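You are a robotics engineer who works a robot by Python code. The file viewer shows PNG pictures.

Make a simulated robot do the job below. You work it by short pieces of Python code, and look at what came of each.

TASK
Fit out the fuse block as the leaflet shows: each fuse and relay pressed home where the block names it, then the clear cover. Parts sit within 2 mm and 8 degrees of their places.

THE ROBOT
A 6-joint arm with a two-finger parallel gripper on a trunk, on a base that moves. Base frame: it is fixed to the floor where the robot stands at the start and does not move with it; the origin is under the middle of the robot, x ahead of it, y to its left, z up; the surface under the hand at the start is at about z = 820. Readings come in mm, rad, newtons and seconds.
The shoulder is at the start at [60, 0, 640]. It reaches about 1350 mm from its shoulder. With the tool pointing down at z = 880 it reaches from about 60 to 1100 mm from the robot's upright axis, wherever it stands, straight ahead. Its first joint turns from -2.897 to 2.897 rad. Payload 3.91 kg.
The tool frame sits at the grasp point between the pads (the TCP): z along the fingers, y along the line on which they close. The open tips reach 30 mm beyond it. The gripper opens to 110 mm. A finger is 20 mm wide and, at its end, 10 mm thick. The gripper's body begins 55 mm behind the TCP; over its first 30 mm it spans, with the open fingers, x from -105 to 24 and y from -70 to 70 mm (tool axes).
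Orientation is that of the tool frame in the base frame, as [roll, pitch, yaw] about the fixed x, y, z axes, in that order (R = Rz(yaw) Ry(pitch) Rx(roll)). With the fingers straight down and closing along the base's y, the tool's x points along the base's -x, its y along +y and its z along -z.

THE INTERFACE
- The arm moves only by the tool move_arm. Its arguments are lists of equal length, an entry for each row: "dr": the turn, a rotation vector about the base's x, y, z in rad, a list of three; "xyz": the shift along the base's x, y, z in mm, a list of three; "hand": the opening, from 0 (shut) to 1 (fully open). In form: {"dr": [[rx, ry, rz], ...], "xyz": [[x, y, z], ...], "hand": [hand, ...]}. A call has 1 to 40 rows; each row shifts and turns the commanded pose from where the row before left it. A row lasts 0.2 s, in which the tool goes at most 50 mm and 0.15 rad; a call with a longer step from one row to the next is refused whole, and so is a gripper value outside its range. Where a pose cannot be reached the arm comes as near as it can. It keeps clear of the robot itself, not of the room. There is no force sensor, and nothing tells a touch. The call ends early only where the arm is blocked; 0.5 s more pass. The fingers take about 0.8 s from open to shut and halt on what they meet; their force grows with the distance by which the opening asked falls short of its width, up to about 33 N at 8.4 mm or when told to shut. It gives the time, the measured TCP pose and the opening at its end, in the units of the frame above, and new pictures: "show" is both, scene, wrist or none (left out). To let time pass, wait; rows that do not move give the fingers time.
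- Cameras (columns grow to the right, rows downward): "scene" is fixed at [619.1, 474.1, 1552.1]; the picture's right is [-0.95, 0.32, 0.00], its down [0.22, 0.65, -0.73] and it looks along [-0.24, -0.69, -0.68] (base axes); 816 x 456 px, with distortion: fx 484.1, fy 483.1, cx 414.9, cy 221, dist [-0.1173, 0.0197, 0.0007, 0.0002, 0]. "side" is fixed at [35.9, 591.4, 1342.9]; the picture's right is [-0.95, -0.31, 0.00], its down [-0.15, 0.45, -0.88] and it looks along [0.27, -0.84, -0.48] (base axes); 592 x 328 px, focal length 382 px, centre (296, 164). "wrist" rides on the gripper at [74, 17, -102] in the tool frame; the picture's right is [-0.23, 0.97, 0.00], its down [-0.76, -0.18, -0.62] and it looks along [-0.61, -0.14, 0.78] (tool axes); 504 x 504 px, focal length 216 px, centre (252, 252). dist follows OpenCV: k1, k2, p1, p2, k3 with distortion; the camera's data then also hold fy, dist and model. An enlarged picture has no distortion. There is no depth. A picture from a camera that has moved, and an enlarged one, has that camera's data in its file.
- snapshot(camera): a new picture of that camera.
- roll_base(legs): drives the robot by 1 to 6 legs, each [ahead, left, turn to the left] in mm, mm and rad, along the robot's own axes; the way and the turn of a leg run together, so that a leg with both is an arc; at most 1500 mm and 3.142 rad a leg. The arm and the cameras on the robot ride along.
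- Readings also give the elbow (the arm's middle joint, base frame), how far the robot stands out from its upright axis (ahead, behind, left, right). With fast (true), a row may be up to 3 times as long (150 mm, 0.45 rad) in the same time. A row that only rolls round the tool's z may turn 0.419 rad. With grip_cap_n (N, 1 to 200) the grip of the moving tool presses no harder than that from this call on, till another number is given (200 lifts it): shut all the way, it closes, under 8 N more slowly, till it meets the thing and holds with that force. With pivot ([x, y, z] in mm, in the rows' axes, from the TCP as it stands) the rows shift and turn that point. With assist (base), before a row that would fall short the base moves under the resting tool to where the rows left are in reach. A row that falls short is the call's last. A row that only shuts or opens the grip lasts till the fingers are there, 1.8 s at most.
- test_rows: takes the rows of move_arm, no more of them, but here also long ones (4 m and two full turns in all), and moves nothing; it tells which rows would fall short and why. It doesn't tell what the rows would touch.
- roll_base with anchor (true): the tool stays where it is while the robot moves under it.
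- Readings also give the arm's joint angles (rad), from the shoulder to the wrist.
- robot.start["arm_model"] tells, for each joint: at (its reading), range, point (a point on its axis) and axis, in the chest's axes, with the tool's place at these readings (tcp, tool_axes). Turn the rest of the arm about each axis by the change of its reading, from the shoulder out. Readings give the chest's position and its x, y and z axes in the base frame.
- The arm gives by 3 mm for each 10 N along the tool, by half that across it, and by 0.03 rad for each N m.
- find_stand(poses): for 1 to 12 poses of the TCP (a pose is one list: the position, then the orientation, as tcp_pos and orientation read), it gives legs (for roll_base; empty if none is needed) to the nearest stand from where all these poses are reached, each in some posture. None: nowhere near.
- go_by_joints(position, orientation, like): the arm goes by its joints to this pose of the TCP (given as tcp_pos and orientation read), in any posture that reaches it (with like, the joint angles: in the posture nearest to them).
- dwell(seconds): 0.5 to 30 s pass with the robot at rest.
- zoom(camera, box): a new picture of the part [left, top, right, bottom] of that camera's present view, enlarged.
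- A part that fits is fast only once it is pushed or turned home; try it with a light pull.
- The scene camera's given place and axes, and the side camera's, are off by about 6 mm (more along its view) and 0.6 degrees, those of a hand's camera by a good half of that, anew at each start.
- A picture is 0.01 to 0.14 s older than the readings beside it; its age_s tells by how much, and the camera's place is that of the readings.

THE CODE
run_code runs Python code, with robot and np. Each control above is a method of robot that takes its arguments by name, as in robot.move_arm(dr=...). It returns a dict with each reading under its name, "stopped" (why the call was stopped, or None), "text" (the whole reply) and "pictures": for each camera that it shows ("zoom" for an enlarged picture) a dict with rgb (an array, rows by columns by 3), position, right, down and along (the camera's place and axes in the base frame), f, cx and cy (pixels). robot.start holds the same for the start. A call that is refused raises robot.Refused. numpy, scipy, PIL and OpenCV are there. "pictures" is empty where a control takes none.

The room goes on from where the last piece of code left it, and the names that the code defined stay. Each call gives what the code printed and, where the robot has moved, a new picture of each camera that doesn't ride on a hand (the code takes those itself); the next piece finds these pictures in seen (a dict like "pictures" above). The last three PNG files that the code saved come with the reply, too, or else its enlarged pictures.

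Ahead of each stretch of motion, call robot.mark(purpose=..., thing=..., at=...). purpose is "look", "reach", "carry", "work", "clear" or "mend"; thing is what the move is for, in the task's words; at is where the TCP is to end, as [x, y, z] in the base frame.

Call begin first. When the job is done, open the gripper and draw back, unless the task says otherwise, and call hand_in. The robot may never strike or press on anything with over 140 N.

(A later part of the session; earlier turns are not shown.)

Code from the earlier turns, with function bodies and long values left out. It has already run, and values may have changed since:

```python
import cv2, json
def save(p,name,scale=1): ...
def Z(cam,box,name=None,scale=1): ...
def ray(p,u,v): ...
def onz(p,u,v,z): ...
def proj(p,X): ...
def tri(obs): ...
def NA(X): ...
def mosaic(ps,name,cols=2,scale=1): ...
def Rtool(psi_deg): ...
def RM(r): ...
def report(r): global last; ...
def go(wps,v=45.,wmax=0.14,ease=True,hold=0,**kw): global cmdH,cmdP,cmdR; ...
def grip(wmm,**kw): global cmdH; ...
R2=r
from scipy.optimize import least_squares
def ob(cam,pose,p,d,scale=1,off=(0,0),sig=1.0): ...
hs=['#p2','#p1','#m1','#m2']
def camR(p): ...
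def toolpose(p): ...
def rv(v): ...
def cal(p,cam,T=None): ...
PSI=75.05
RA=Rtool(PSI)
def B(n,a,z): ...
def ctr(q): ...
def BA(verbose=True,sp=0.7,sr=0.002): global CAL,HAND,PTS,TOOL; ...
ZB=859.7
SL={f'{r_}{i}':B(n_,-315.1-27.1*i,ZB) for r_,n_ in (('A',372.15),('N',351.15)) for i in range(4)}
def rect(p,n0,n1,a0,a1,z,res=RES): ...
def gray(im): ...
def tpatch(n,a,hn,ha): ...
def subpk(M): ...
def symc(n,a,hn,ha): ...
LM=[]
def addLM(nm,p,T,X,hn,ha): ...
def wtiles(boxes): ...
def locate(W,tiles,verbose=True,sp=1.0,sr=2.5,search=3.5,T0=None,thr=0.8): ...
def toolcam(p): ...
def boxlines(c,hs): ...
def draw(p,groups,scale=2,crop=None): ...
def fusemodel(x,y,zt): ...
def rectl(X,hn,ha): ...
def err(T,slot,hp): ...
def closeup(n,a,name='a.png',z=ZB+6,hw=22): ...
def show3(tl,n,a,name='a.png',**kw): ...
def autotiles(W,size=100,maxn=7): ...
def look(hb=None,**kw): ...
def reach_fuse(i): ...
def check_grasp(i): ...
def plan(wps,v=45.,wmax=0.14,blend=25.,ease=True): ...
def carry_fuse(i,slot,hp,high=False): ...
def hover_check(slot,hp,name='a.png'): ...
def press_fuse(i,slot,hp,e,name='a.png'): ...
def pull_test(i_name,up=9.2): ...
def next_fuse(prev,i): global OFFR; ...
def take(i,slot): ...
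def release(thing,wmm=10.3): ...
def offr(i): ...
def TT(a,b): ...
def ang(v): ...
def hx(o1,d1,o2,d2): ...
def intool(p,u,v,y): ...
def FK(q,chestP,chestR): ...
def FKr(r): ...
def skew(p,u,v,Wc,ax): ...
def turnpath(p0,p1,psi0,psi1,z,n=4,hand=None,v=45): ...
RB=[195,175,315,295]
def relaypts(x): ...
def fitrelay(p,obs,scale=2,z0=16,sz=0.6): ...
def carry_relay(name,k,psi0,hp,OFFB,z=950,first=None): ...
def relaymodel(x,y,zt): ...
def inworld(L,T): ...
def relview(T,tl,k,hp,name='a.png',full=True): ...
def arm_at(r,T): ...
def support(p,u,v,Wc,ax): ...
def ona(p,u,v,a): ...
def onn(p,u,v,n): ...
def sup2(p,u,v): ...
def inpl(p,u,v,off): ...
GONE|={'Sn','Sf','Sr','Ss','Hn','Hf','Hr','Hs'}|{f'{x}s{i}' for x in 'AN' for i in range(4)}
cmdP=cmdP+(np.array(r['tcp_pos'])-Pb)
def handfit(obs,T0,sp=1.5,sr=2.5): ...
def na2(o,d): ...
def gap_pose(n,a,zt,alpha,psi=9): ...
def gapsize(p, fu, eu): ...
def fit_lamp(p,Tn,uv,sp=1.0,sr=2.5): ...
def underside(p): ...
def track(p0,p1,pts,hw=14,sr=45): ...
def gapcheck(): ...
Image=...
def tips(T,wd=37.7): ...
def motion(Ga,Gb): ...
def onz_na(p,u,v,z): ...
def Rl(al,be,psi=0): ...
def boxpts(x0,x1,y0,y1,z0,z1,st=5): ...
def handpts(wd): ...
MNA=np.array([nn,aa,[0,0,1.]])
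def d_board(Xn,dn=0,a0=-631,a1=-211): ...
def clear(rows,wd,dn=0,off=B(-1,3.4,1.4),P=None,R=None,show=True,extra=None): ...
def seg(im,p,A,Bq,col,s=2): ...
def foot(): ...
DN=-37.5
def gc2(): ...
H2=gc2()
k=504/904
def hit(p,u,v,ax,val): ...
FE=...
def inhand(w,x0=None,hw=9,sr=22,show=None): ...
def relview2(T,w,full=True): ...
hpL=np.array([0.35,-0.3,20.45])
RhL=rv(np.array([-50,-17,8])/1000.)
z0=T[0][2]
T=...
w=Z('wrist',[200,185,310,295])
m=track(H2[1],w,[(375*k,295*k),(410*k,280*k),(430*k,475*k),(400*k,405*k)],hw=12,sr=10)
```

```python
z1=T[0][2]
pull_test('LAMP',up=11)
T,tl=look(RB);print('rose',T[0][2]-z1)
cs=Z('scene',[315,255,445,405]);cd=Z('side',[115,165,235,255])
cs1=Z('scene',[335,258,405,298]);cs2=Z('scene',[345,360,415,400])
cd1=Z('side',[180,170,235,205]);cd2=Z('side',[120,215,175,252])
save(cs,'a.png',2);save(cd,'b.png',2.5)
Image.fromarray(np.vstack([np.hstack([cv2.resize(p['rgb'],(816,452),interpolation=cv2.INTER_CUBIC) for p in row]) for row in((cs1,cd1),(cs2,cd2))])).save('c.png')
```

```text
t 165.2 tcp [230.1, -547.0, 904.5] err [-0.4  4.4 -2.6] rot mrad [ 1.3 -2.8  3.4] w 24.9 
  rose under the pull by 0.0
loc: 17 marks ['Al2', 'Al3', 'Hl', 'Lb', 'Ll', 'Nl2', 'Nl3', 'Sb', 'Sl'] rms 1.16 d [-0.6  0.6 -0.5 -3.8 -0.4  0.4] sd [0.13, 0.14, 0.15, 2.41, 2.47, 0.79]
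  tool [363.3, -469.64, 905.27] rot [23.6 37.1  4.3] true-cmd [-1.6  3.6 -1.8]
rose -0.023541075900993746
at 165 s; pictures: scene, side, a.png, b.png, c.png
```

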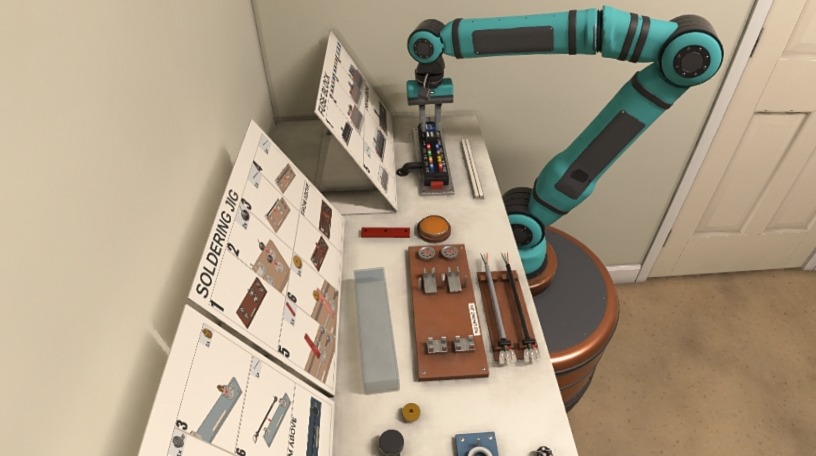

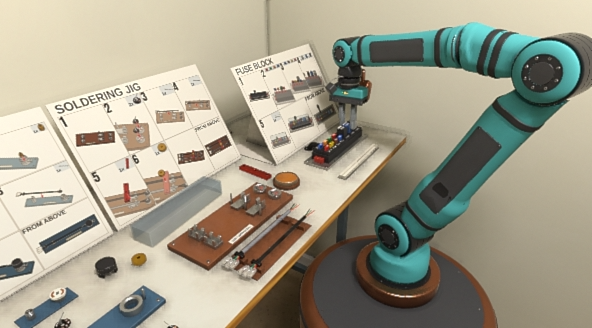

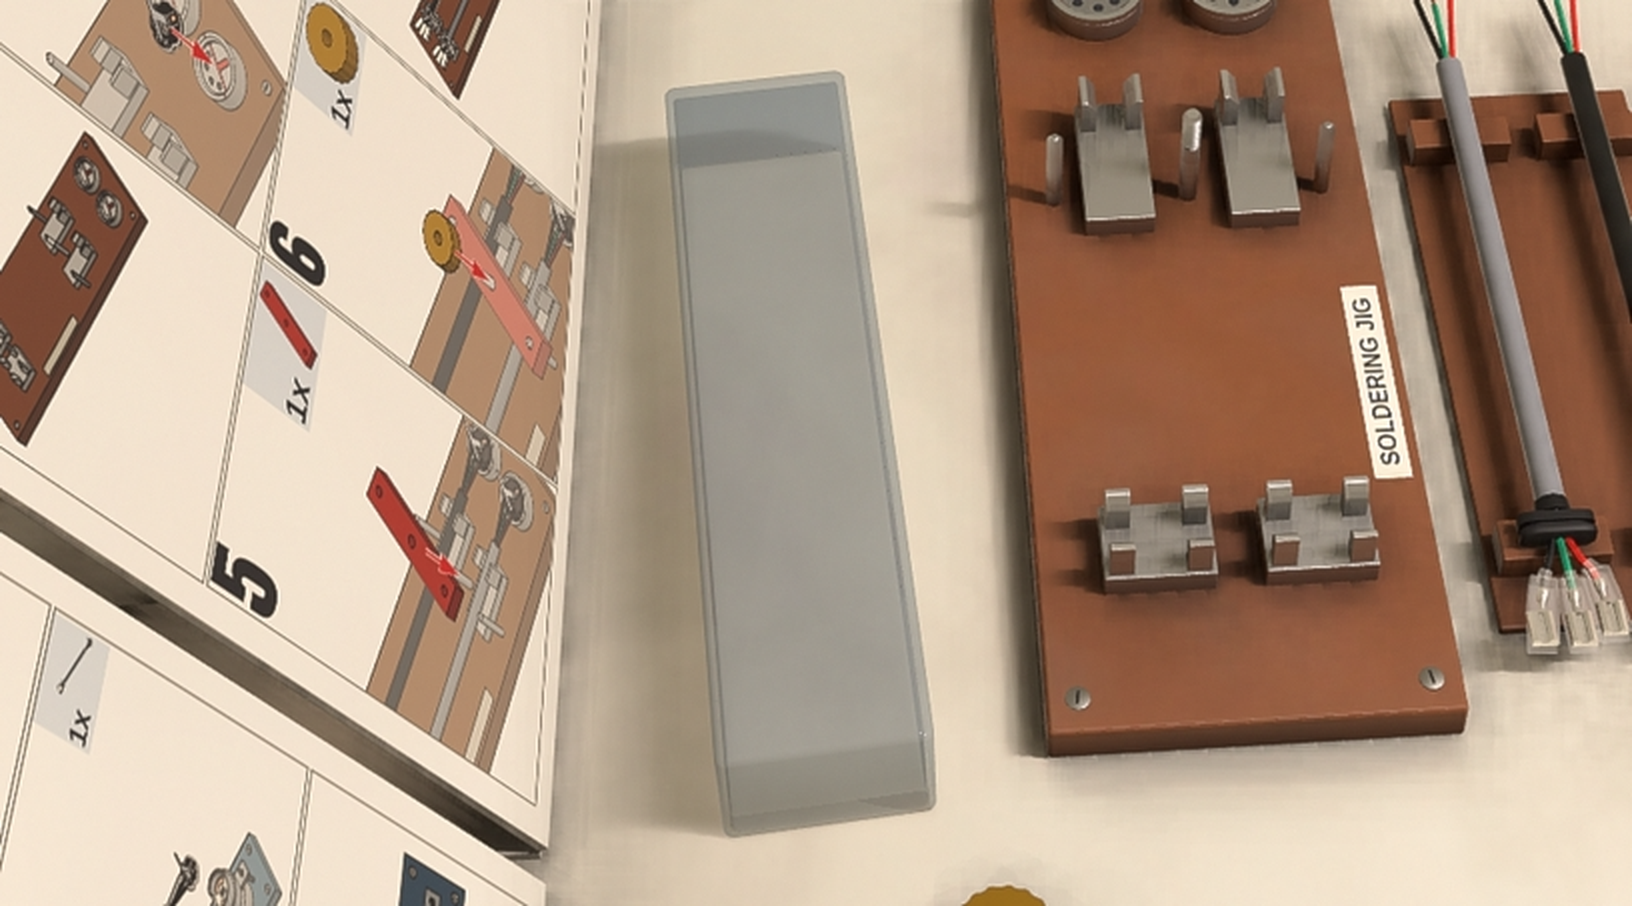

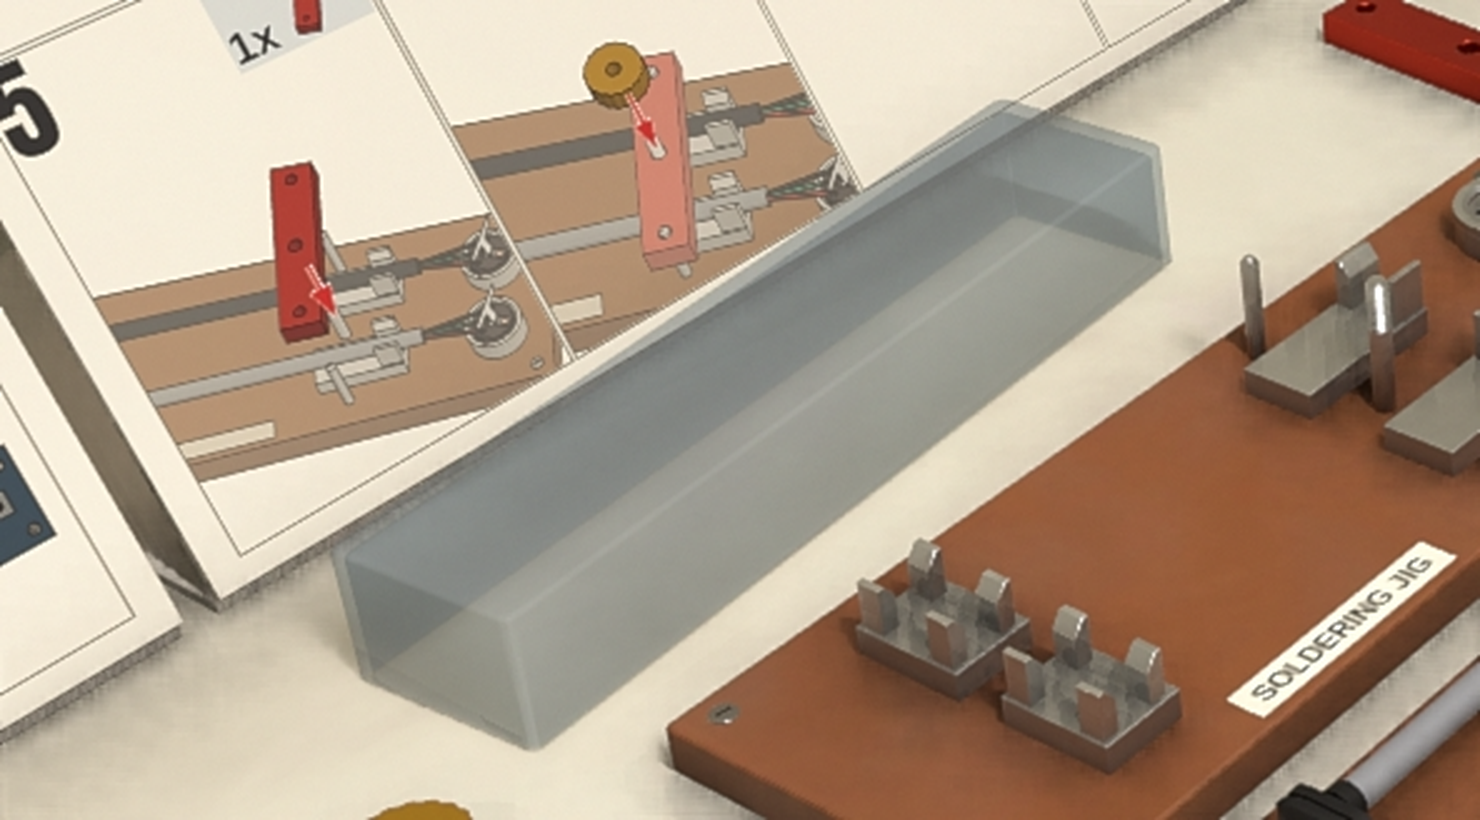

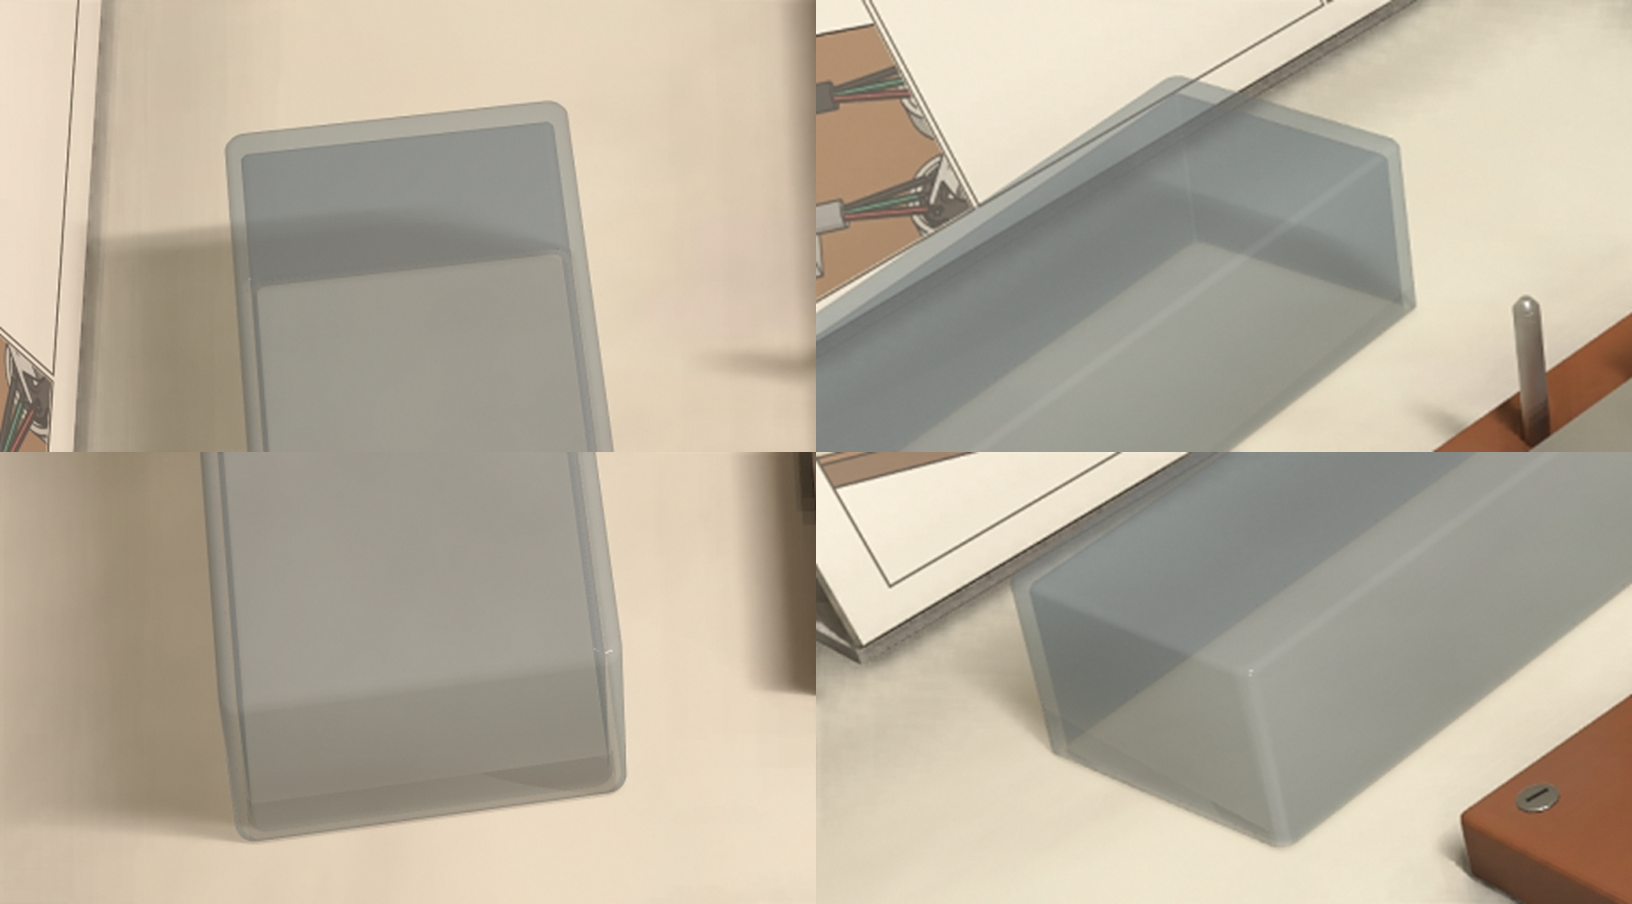

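```python
def boxedge(c,R,h,code):
    # code: three of -1,0,1 ; the 0 is the axis along the edge
    s=np.array(code,float);ax=np.abs(s)<.5;d=ax.astype(float)
    return c+R@((s-d)*h),c+R@((s+d)*h)
def linedist(p,A,Bq,uv):
    a,b=proj(p,[A,Bq]);d=(b-a)/np.linalg.norm(b-a);nrm=np.array([-d[1],d[0]]);return (np.array(uv,float)-a)@nrm
def sc(p,pts,ox=0,oy=0):
    H_,W_=p['rgb'].shape[:2];return [((u-ox+.5)*W_/816-.5,(v-oy+.5)*H_/452-.5) for u,v in pts]
# box axes: x along +n, y along +a, z up
OB=[(cal(cs1,'scene'),(0,-1,1),sc(cs1,[(260,131),(540,101)])),(cal(cs1,'scene'),(1,0,1),sc(cs1,[(227,170),(247,440)])),(cal(cs1,'scene'),(-1,0,1),sc(cs1,[(572,140),(612,440)])),
(cal(cs2,'scene'),(0,1,-1),sc(cs2,[(270,839),(600,796)],0,452)),(cal(cs2,'scene'),(1,0,1),sc(cs2,[(202,460),(219,690)],0,452)),(cal(cs2,'scene'),(-1,0,1),sc(cs2,[(598,460),(621,630)],0,452)),
(cal(cd1,'side'),(0,-1,1),sc(cd1,[(1200,79),(1385,134)],816)),(cal(cd1,'side'),(1,0,1),sc(cd1,[(1150,90)],816)),(cal(cd1,'side'),(-1,-1,0),sc(cd1,[(1402,160),(1415,290)],816)),(cal(cd1,'side'),(-1,0,-1),sc(cd1,[(1400,318),(1240,440)],816)),
(cal(cd2,'side'),(1,1,0),sc(cd2,[(1014,600),(1050,740)],816,452)),(cal(cd2,'side'),(0,1,-1),sc(cd2,[(1070,764),(1260,843)],816,452)),(cal(cd2,'side'),(-1,0,-1),sc(cd2,[(1310,835),(1620,596)],816,452))]
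RN=MNA.T
def cov(x): return B(x[0],x[1],x[6]+x[5]/2),rv(np.array([0,0,np.radians(x[2])]))@RN,np.array(x[3:6])/2
def res(x):
    c,R,h=cov(x);return np.concatenate([linedist(p,*boxedge(c,R,h,code),uv) for p,code,uv in OB]+[[(x[6]-820)/0.5]])
s=least_squares(res,[510,125,3,57,235,40,820]);CV=s.x;print(np.round(CV,2).tolist(),np.round(s.fun,1))
def covlines(c,R,h): return [boxedge(c,R,h,cd_) for cd_ in [(0,i,j) for i in(-1,1) for j in(-1,1)]+[(i,0,j) for i in(-1,1) for j in(-1,1)]+[(i,j,0) for i in(-1,1) for j in(-1,1)]]
L=covlines(*cov(CV))
Image.fromarray(np.vstack([np.hstack([cv2.resize(draw(p,[(cal(p,c),L,(255,0,0))],2),(816,452),interpolation=cv2.INTER_AREA) for p,c in zip(row,('scene','side'))]) for row in((cs1,cd1),(cs2,cd2))])).save('c.png')
bs1=Z('scene',[412,165,460,197]);bs2=Z('scene',[408,112,456,144]);bd1=Z('side',[300,145,340,173]);bd2=Z('side',[335,115,375,143])
Image.fromarray(np.vstack([np.hstack([cv2.resize(p['rgb'],(816,452),interpolation=cv2.INTER_CUBIC) for p in row]) for row in((bs2,bd2),(bs1,bd1))])).save('b.png')
```

```text
[508.44, 105.81, 4.97, 57.33, 236.68, 38.56, 819.89] [ 0.1 -0.4  0.2  0.8 -1.7 -0.  -0.5 -3.3  1.1  1.6 -1.  -0.4  1.4  1.  -2.8 -0.6 -1.1  2.1  3.1  3.5  4.  -1.  -0.3  0.5  0.  -0.2]
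at 165 s; pictures: c.png, b.png
```

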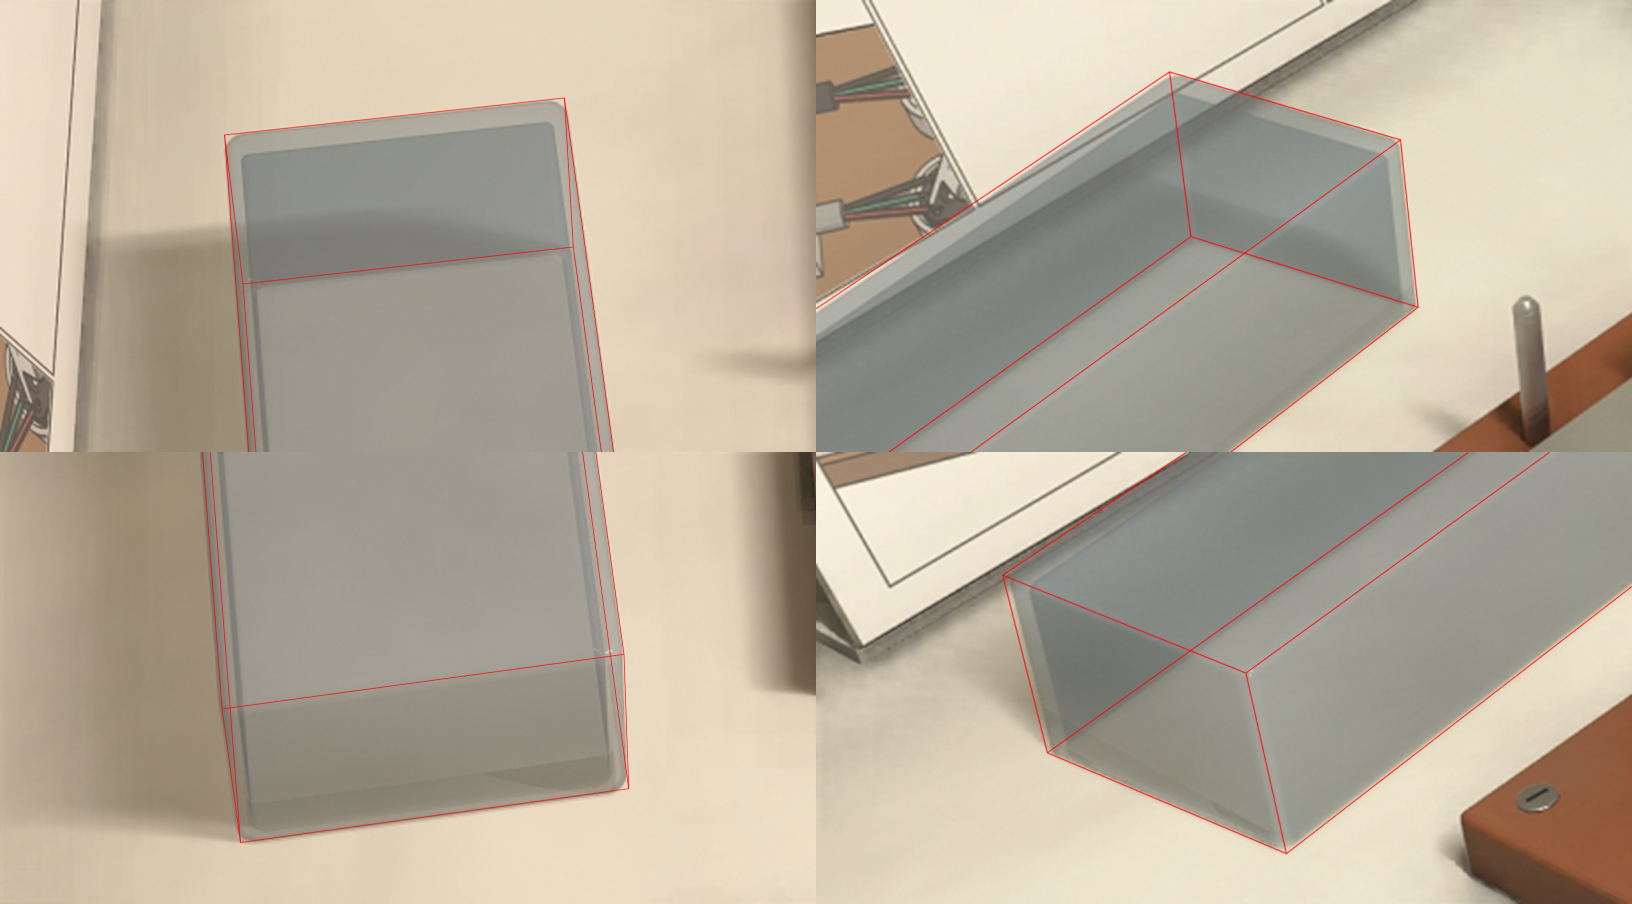

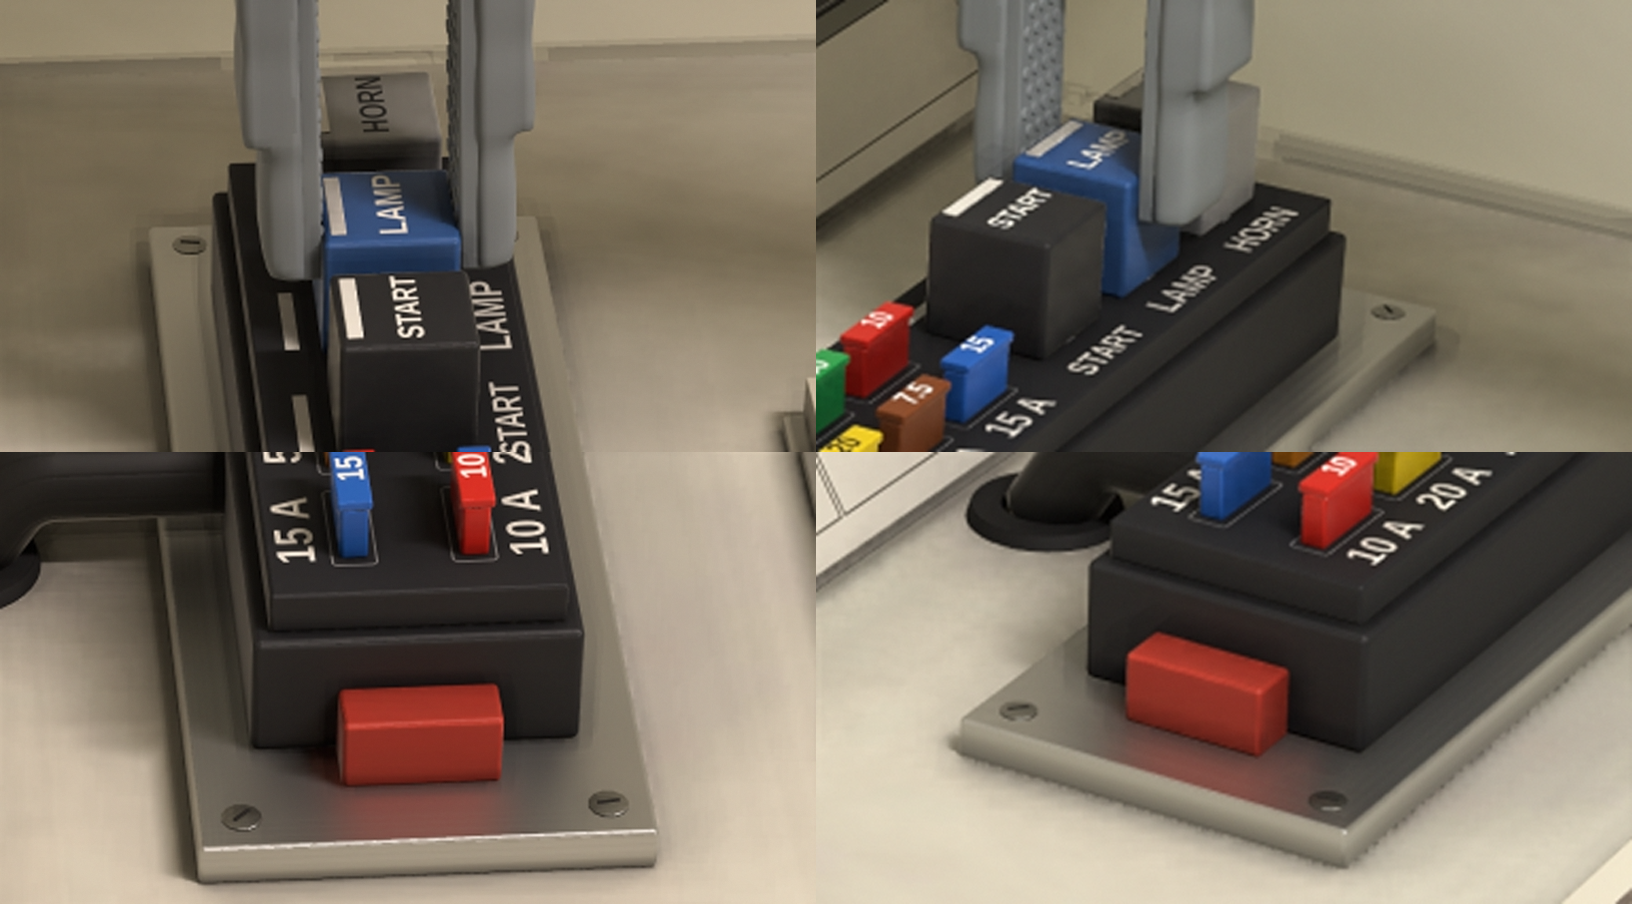

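```python
cS1,cS2,cD1,cD2=cal(bs1,'scene'),cal(bs2,'scene'),cal(bd1,'side'),cal(bd2,'side')
for nm,us,ud in[('step top +n',(271,586),(1113,527)),('step top -n',(568,583),(1361,590)),('step foot +n',(273,629),(1113,558)),('step foot -n',(567,617),(1360,623)),('ledge +n',(255,643),(1088,563)),('ledge -n',(584,630),(1366,640))]:
    X,r=tri([(cS1,*sc(bs1,[us],0,452)[0]),(cD1,*sc(bd1,[ud],816,452)[0])]);print(nm,np.round(NA(X),1),np.round(r,1))
print('far step +n',onz_na(cS2,*sc(bs2,[(229,163)])[0],ZB),'far step -n',onz_na(cD2,*sc(bd2,[(1331,199)],816)[0],ZB))
print('far ledge +n',onz_na(cS2,*sc(bs2,[(213,194)])[0],ZB-8),'far ledge -n',onz_na(cD2,*sc(bd2,[(1346,233)],816)[0],ZB-8))
def blk(x): return B(x[0],x[1],ZB-4),rv(np.array([0,0,np.radians(x[2])]))@RN,np.array([x[3]/2,x[4]/2,4])
L=covlines(*blk([361.9,-412,0,52,231.5]))+covlines(B(361.9,-412,ZB-8-12),RN,np.array([28.7,118.6,12]))
Image.fromarray(np.vstack([np.hstack([cv2.resize(draw(p,[(cal(p,c),L,(255,255,0))],2),(816,452),interpolation=cv2.INTER_AREA) for p,c in zip(row,('scene','side'))]) for row in((bs2,bd2),(bs1,bd1))])).save('b.png')
print({k:np.round(NA(v),2).tolist() for k,v in SL.items()} if isinstance(SL,dict) else SL)
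print([(l[0],round(l[1],1),round(l[2],1),round(l[3],1)) for l in LM if l[0] not in GONE])
```

```text
step top +n [ 387.6 -298.6  858.3] [1.4 1.4]
step top -n [ 336.  -296.8  859.2] [0.5 0.5]
step foot +n [ 387.  -296.8  851.8] [0.2 0.2]
step foot -n [ 335.8 -296.4  852.6] [0.2 0.2]
ledge +n [ 390.4 -293.6  851.3] [0.3 0.3]
ledge -n [ 333.1 -294.   851.2] [0.4 0.4]
far step +n [ 387.9 -528.2  859.7] far step -n [ 336.  -527.5  859.7]
far ledge +n [ 390.9 -529.9  851.7] far ledge -n [ 333.3 -530.5  851.7]
{'A0': [372.18, -315.35, 859.7], 'A1': [372.22, -342.63, 859.7], 'A2': [372.26, -369.73, 859.7], 'A3': [372.44, -396.47, 859.7], 'N0': [351.15, -315.4, 859.7], 'N1': [351.18, -342.7, 859.7], 'N2': [351.22, -369.8, 859.7], 'N3': [351.43, -396.54, 859.7], 'S': [361.98, -433.76, 859.7], 'L': [362.02, -469.97, 859.7], 'H': [362.06, -506.23, 859.7]}
[('Nl0', 341.5, -308.1, 859.7), ('Nl0', 341.5, -315.1, 859.7), ('Nl0', 341.5, -322.1, 859.7), ('Al0', 382.3, -308.1, 859.7), ('Al0', 382.3, -315.1, 859.7), ('Al0', 382.3, -322.1, 859.7), ('Nl1', 341.5, -335.2, 859.7), ('Nl1', 341.5, -342.2, 859.7), ('Nl1', 341.5, -349.2, 859.7), ('Al1', 382.3, -335.2, 859.7), ('Al1', 382.3, -342.2, 859.7), ('Al1', 382.3, -349.2, 859.7), ('Nl2', 341.5, -362.3, 859.7), ('Nl2', 341.5, -369.3, 859.7), ('Nl2', 341.5, -376.3, 859.7), ('Al2', 382.3, -362.3, 859.7), ('Al2', 382.3, -369.3, 859.7), ('Al2', 382.3, -376.3, 859.7), ('Nl3', 341.5, -389.4, 859.7), ('Nl3', 341.5, -396.4, 859.7), ('Nl3', 341.5, -403.4, 859.7), ('Al3', 382.3, -389.4, 859.7), ('Al3', 382.3, -396.4, 859.7), ('Al3', 382.3, -403.4, 859.7), ('Sl', 341.5, np.float64(-425.8), 859.7), ('Sl', 341.5, np.float64(-433.8), 859.7), ('Sl', 341.5, np.float64(-441.8), 859.7), ('Sb', 380.5, np.float64(-424.8), 859.7), ('Sb', 380.5, np.float64(-442.8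), 859.7), ('Ll', 341.5, np.float64(-462.0), 859.7), ('Ll', 341.5, np.float64(-470.0), 859.7), ('Ll', 341.5, np.float64(-478.0), 859.7), ('Ln', np.float64(362.0), np.float64(-461.6), 859.7), ('Lf', np.float64(362.0), np.float64(-478.4), 859.7), ('Lr', np.float64(353.6), np.float64(-470.0), 859.7), ('Ls', np.float64(370.2), np.float64(-470.0), 859.7), ('Lb', 380.5, np.float64(-461.0), 859.7), ('Lb', 380.5, np.float64(-479.0), 859.7), ('Hl', 341.5, np.float64(-498.2), 859.7), ('Hl', 341.5, np.float64(-506.2), 859.7), ('Hl', 341.5, np.float64(-514.2), 859.7), ('Hb', 380.5, np.float64(-497.2), 859.7), ('Hb', 380.5, np.float64(-515.2), 859.7), ('s1', np.float64(393.8), np.float64(-275.1), np.float64(828.0)), ('s2', np.float64(329.7), np.float64(-275.4), np.float64(827.8))]
at 165 s; pictures: b.png
```

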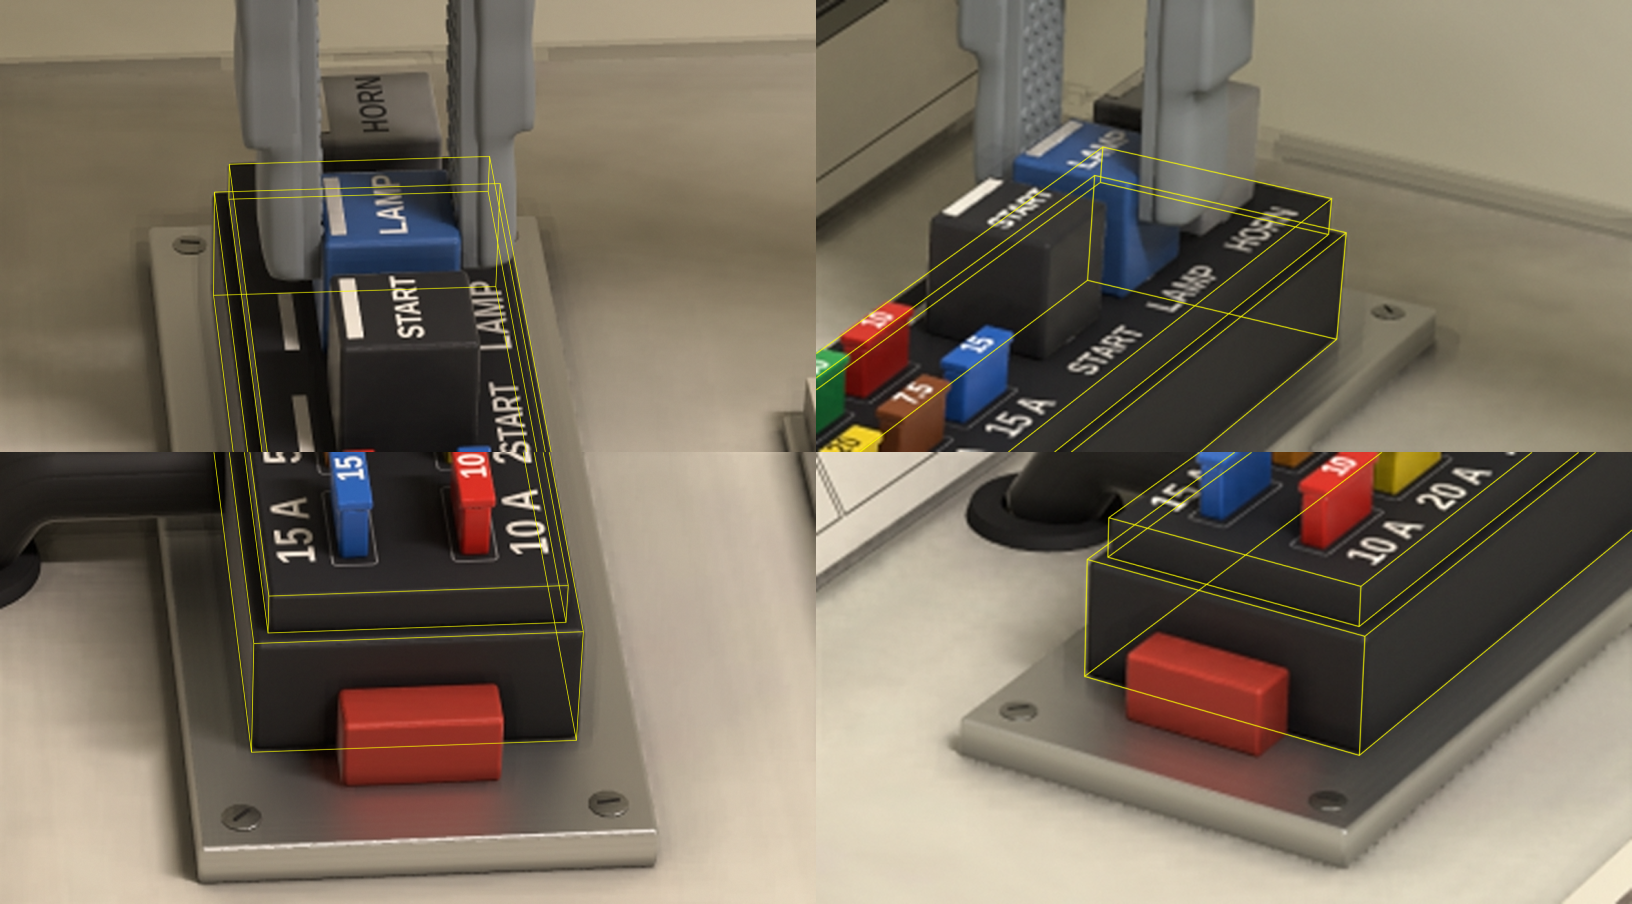

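```python
CC=B(CV[0],CV[1],858.6);Rc=Rtool(PSI+CV[2]);OFFC=B(-0.6,3.3,0.8)
Pc=CC+B(0,0,6)-OFFC
wpsK=[(cmdP+B(0,0,22),None,None,16),(B(372,-440,948),RA,None,30),(B(405,-190,955),Rtool(PSI+2),None,48),(Pc+B(-14,-40,80),Rc,None,48),(Pc+B(0,0,52),Rc,None,30),(Pc+B(0,0,14),Rc,None,22),(Pc,Rc,None,10)]
robot.mark(purpose='clear',thing='LAMP relay',at=(cmdP+[0,0,22]).tolist());grip(76)
rows,_=plan(wpsK);t=robot.test_rows(**rows)['text'];print(len(rows['dr']),t);clear(rows,76,dn=DN,off=OFFC);assert 'every row' in t
robot.mark(purpose='reach',thing='clear cover',at=(Pc+OFFC).tolist())
r=go(wpsK,hold=2)
W=robot.snapshot(camera='wrist')['pictures']['wrist'];save(W,'c.png',2)
ks=Z('scene',[320,250,440,370]);kd=Z('side',[125,125,235,245]);save(ks,'a.png',2);save(kd,'b.png',2.5)
```

```text
t 166.1 tcp [229.3, -547.1, 907.2] err [-1.2  4.3  0.1] rot mrad [ 2.5 -2.1  2.4] w 76.4 
20 every row is in reach
0 [ 364. -470.  916.] wrist [ 374. -473. 1120.] J5 82 forearm 221.2 {'body': 102, 'copper': 110, 'cam': 130, 'neck': 138, 'f+': 66, 'f-': 147}
1 [ 365. -468.  931.] wrist [ 373. -471. 1136.] J5 84 forearm 229.0 {'body': 110, 'copper': 117, 'cam': 138, 'neck': 145, 'f+': 74, 'f-': 154}
2 [ 370. -443.  945.] wrist [ 372. -444. 1150.] J5 84 forearm 237.5 {'body': 115, 'copper': 122, 'cam': 143, 'neck': 152, 'f+': 76, 'f-': 155}
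3 [ 376. -403.  950.] wrist [ 376. -403. 1155.] J5 84 forearm 236.4 {'body': 113, 'copper': 120, 'cam': 142, 'neck': 150, 'f+': 74, 'f-': 151}
4 [ 382. -357.  951.] wrist [ 382. -357. 1156.] J5 84 forearm 231.8 {'body': 108, 'copper': 114, 'cam': 137, 'neck': 145, 'f+': 69, 'f-': 147}
5 [ 388. -311.  952.] wrist [ 388. -311. 1157.] J5 84 forearm 227.2 {'body': 103, 'copper': 109, 'cam': 133, 'neck': 141, 'f+': 64, 'f-': 142}
6 [ 394. -265.  954.] wrist [ 394. -265. 1159.] J5 83 forearm 222.6 {'body': 98, 'copper': 104, 'cam': 129, 'neck': 136, 'f+': 60, 'f-': 137}
7 [ 400. -219.  955.] wrist [ 400. -219. 1160.] J5 82 forearm 218.0 {'body': 94, 'copper': 99, 'cam': 135, 'neck': 132, 'f+': 55, 'f-': 133}
8 [ 409. -174.  955.] wrist [ 409. -174. 1160.] J5 81 forearm 213.8 {'body': 87, 'copper': 91, 'cam': 153, 'neck': 128, 'f+': 56, 'f-': 128}
9 [ 424. -131.  953.] wrist [ 424. -131. 1158.] J5 79 forearm 212.0 {'body': 93, 'copper': 75, 'cam': 176, 'neck': 129, 'f+': 80, 'f-': 130}
10 [440. -87. 951.] wrist [ 440.  -87. 1156.] J5 78 forearm 220.0 {'body': 118, 'copper': 62, 'cam': 193, 'neck': 142, 'f+': 118, 'f-': 148}
11 [455. -43. 949.] wrist [ 455.  -43. 1154.] J5 77 forearm 236.8 {'body': 145, 'copper': 75, 'cam': 179, 'neck': 164, 'f+': 107, 'f-': 175}
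12 [471.   0. 948.] wrist [ 471.    0. 1153.] J5 77 forearm 257.6 {'body': 131, 'copper': 108, 'cam': 165, 'neck': 170, 'f+': 93, 'f-': 170}
13 [487.  44. 946.] wrist [ 487.   44. 1151.] J5 76 forearm 275.8 {'body': 116, 'copper': 117, 'cam': 151, 'neck': 155, 'f+': 78, 'f-': 156}
14 [498.  77. 937.] wrist [ 498.   77. 1142.] J5 76 forearm 286.0 {'body': 102, 'copper': 102, 'cam': 136, 'neck': 140, 'f+': 63, 'f-': 141}
15 [506. 100. 921.] wrist [ 506.  100. 1126.] J5 74 forearm 289.9 {'body': 87, 'copper': 87, 'cam': 122, 'neck': 126, 'f+': 49, 'f-': 126}
16 [508. 106. 901.] wrist [ 508.  106. 1106.] J5 72 forearm 286.9 {'body': 75, 'copper': 76, 'cam': 110, 'neck': 114, 'f+': 37, 'f-': 115}
17 [508. 106. 880.] wrist [ 508.  106. 1085.] J5 70 forearm 281.6 {'body': 64, 'copper': 65, 'cam': 99, 'neck': 103, 'f+': 26, 'f-': 109}
18 [508. 106. 869.] wrist [ 508.  106. 1074.] J5 69 forearm 279.2 {'body': 59, 'copper': 60, 'cam': 94, 'neck': 98, 'f+': 21, 'f-': 107}
19 [508. 106. 865.] wrist [ 508.  106. 1070.] J5 69 forearm 278.0 {'body': 57, 'copper': 57, 'cam': 92, 'neck': 96, 'f+': 19, 'f-': 106}
t 171.4 tcp [516.9, -27.1, 862.5] err [-1.4  5.2 -1.3] rot mrad [-4.6 -2.8  0.5] w 76.4
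at 171 s; pictures: scene, side, c.png, a.png, b.png
```

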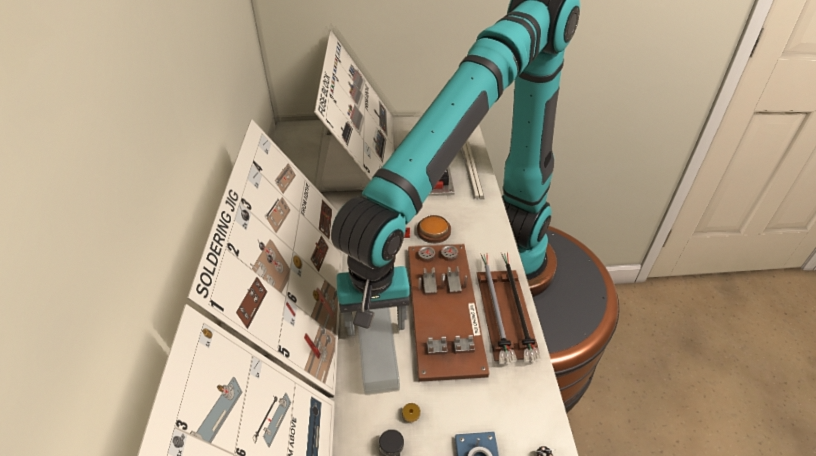

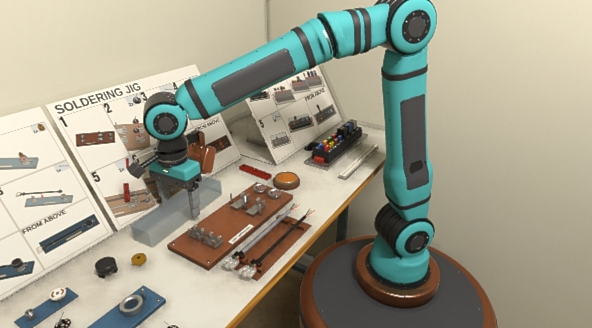

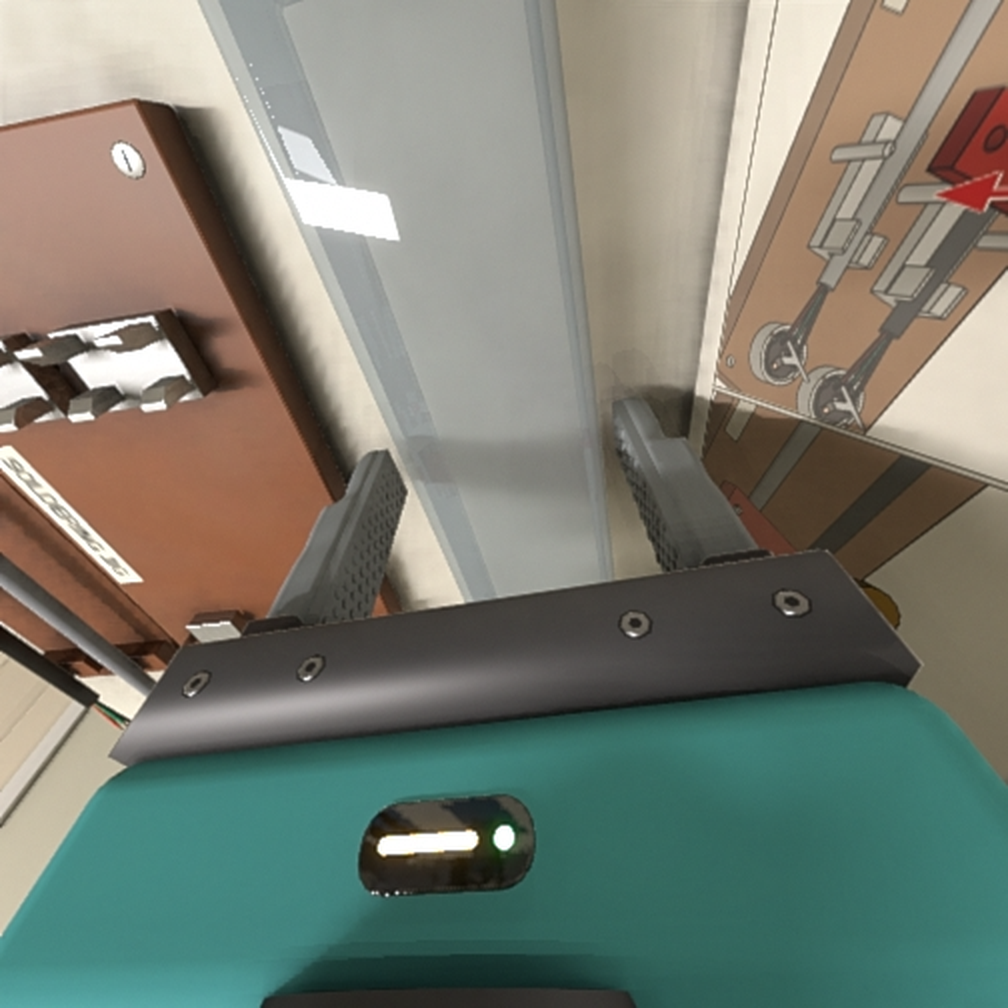

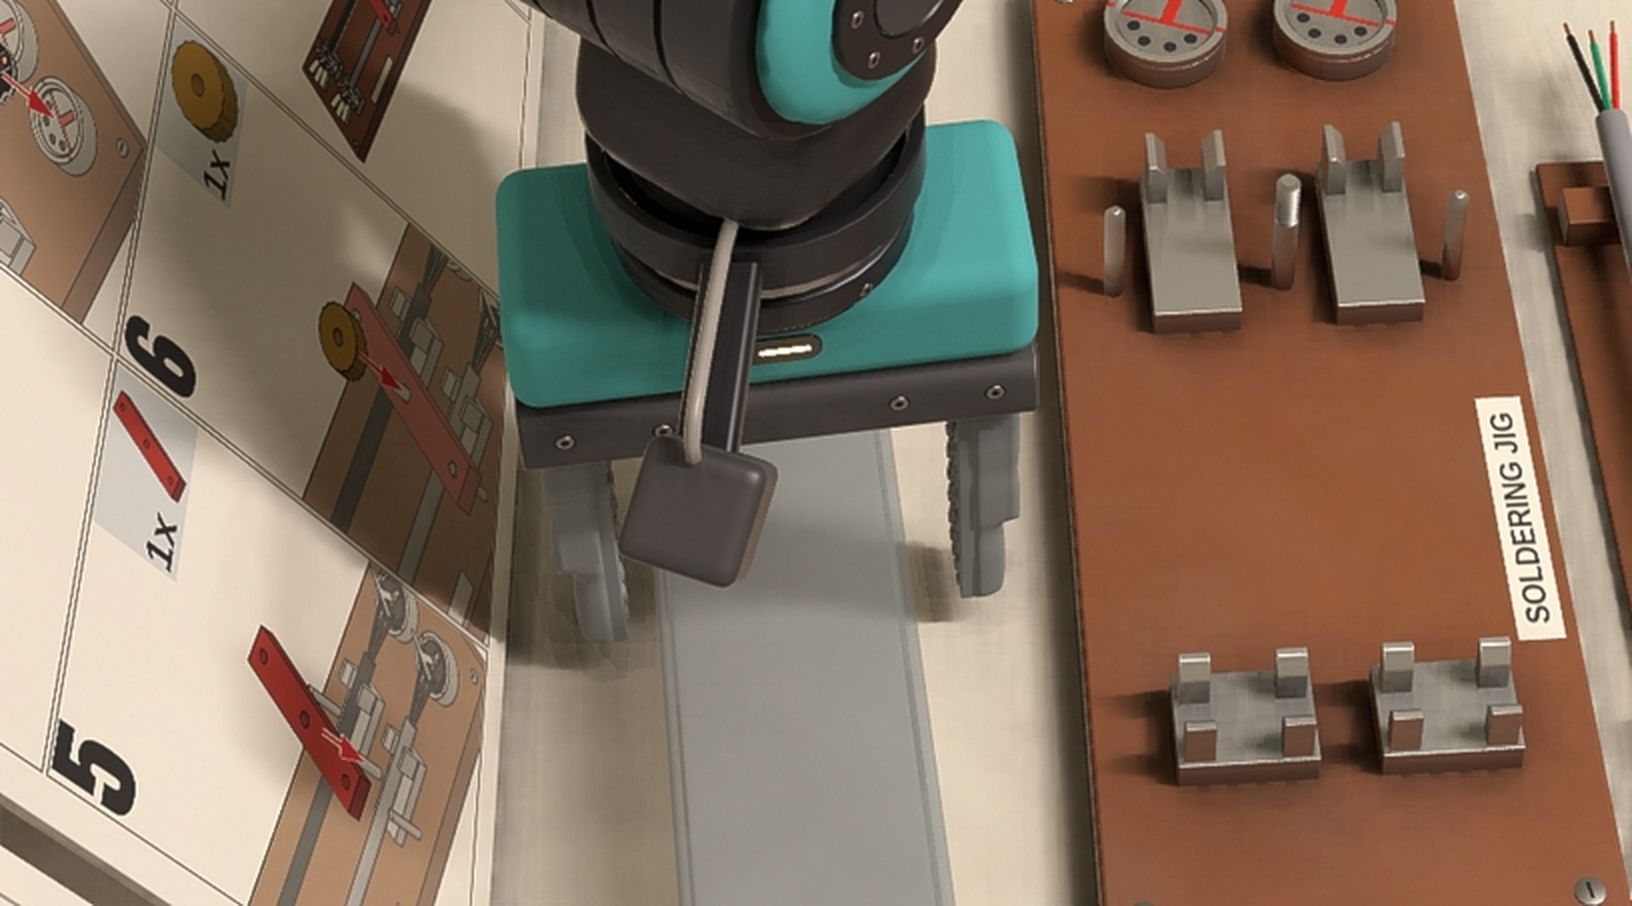

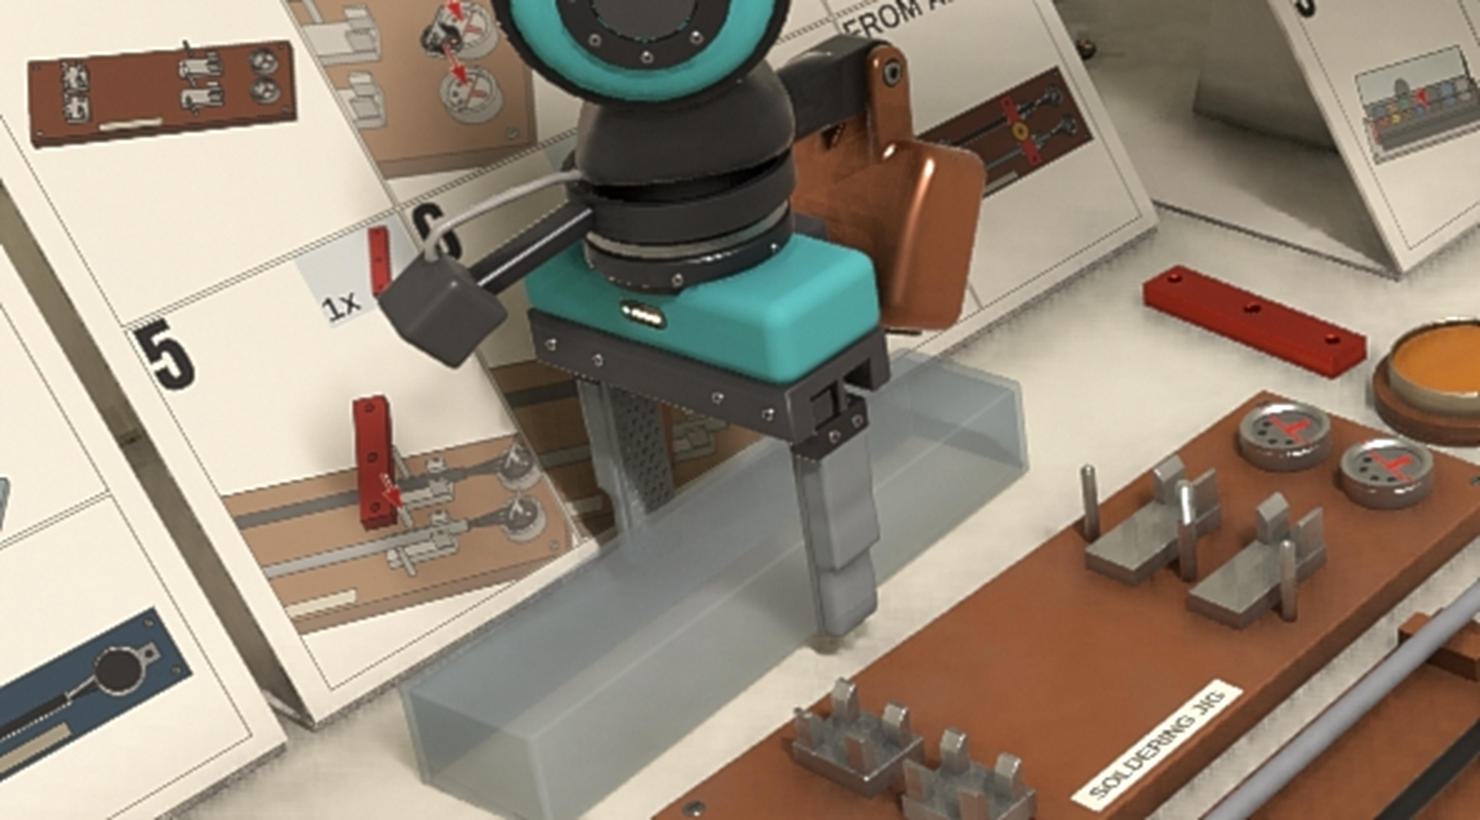

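```python
r=grip(0)
W=robot.snapshot(camera='wrist')['pictures']['wrist']
hs1=Z('scene',[335,280,415,325]);hd1=Z('side',[140,155,200,190])
cs2=Z('scene',[345,360,415,400]);cd1=Z('side',[180,170,235,205]);cd2=Z('side',[120,215,175,252])
L=covlines(*cov(CV));T0=toolpose(W);print(HAND,hs)
xs,y1,y2,zs=HAND[:4];Hp=dict(zip(hs,[[xs,y2,zs],[xs,y1,zs],[xs,-y1,zs],[xs,-y2,zs]]))
for p,c in((hs1,'scene'),(hd1,'side')): print(c,np.round(proj(cal(p,c),[T0[0]+T0[1]@np.array(v) for v in Hp.values()]),1).tolist())
Image.fromarray(np.vstack([np.hstack([cv2.resize(draw(p,[(cal(p,c),L,(255,0,0))],2),(816,452),interpolation=cv2.INTER_AREA) for p,c in row]) for row in(((cs2,'scene'),(cd1,'side')),((hs1,'scene'),(cd2,'side')))])).save('c.png')
save(hd1,'b.png',2.5)
Image.fromarray(draw(W,[(cal(W,'wrist'),L,(255,0,0))],2)).save('a.png')
```

```text
t 172.6 tcp [516.8, -27.1, 863.5] err [-1.5  5.2 -0.3] rot mrad [-2.2 -1.2  0.5] w 57.3 
[ 23.3  25.2  46.  -64.1   0.   -0.7   0.9] ['#p2', '#p1', '#m1', '#m2']
scene [[118.1, 285.8], [249.0, 270.5], [564.0, 233.6], [692.1, 218.6]]
side [[131.3, 187.7], [196.1, 208.2], [359.1, 259.8], [428.5, 281.8]]
at 173 s; pictures: scene, side, c.png, b.png, a.png
```

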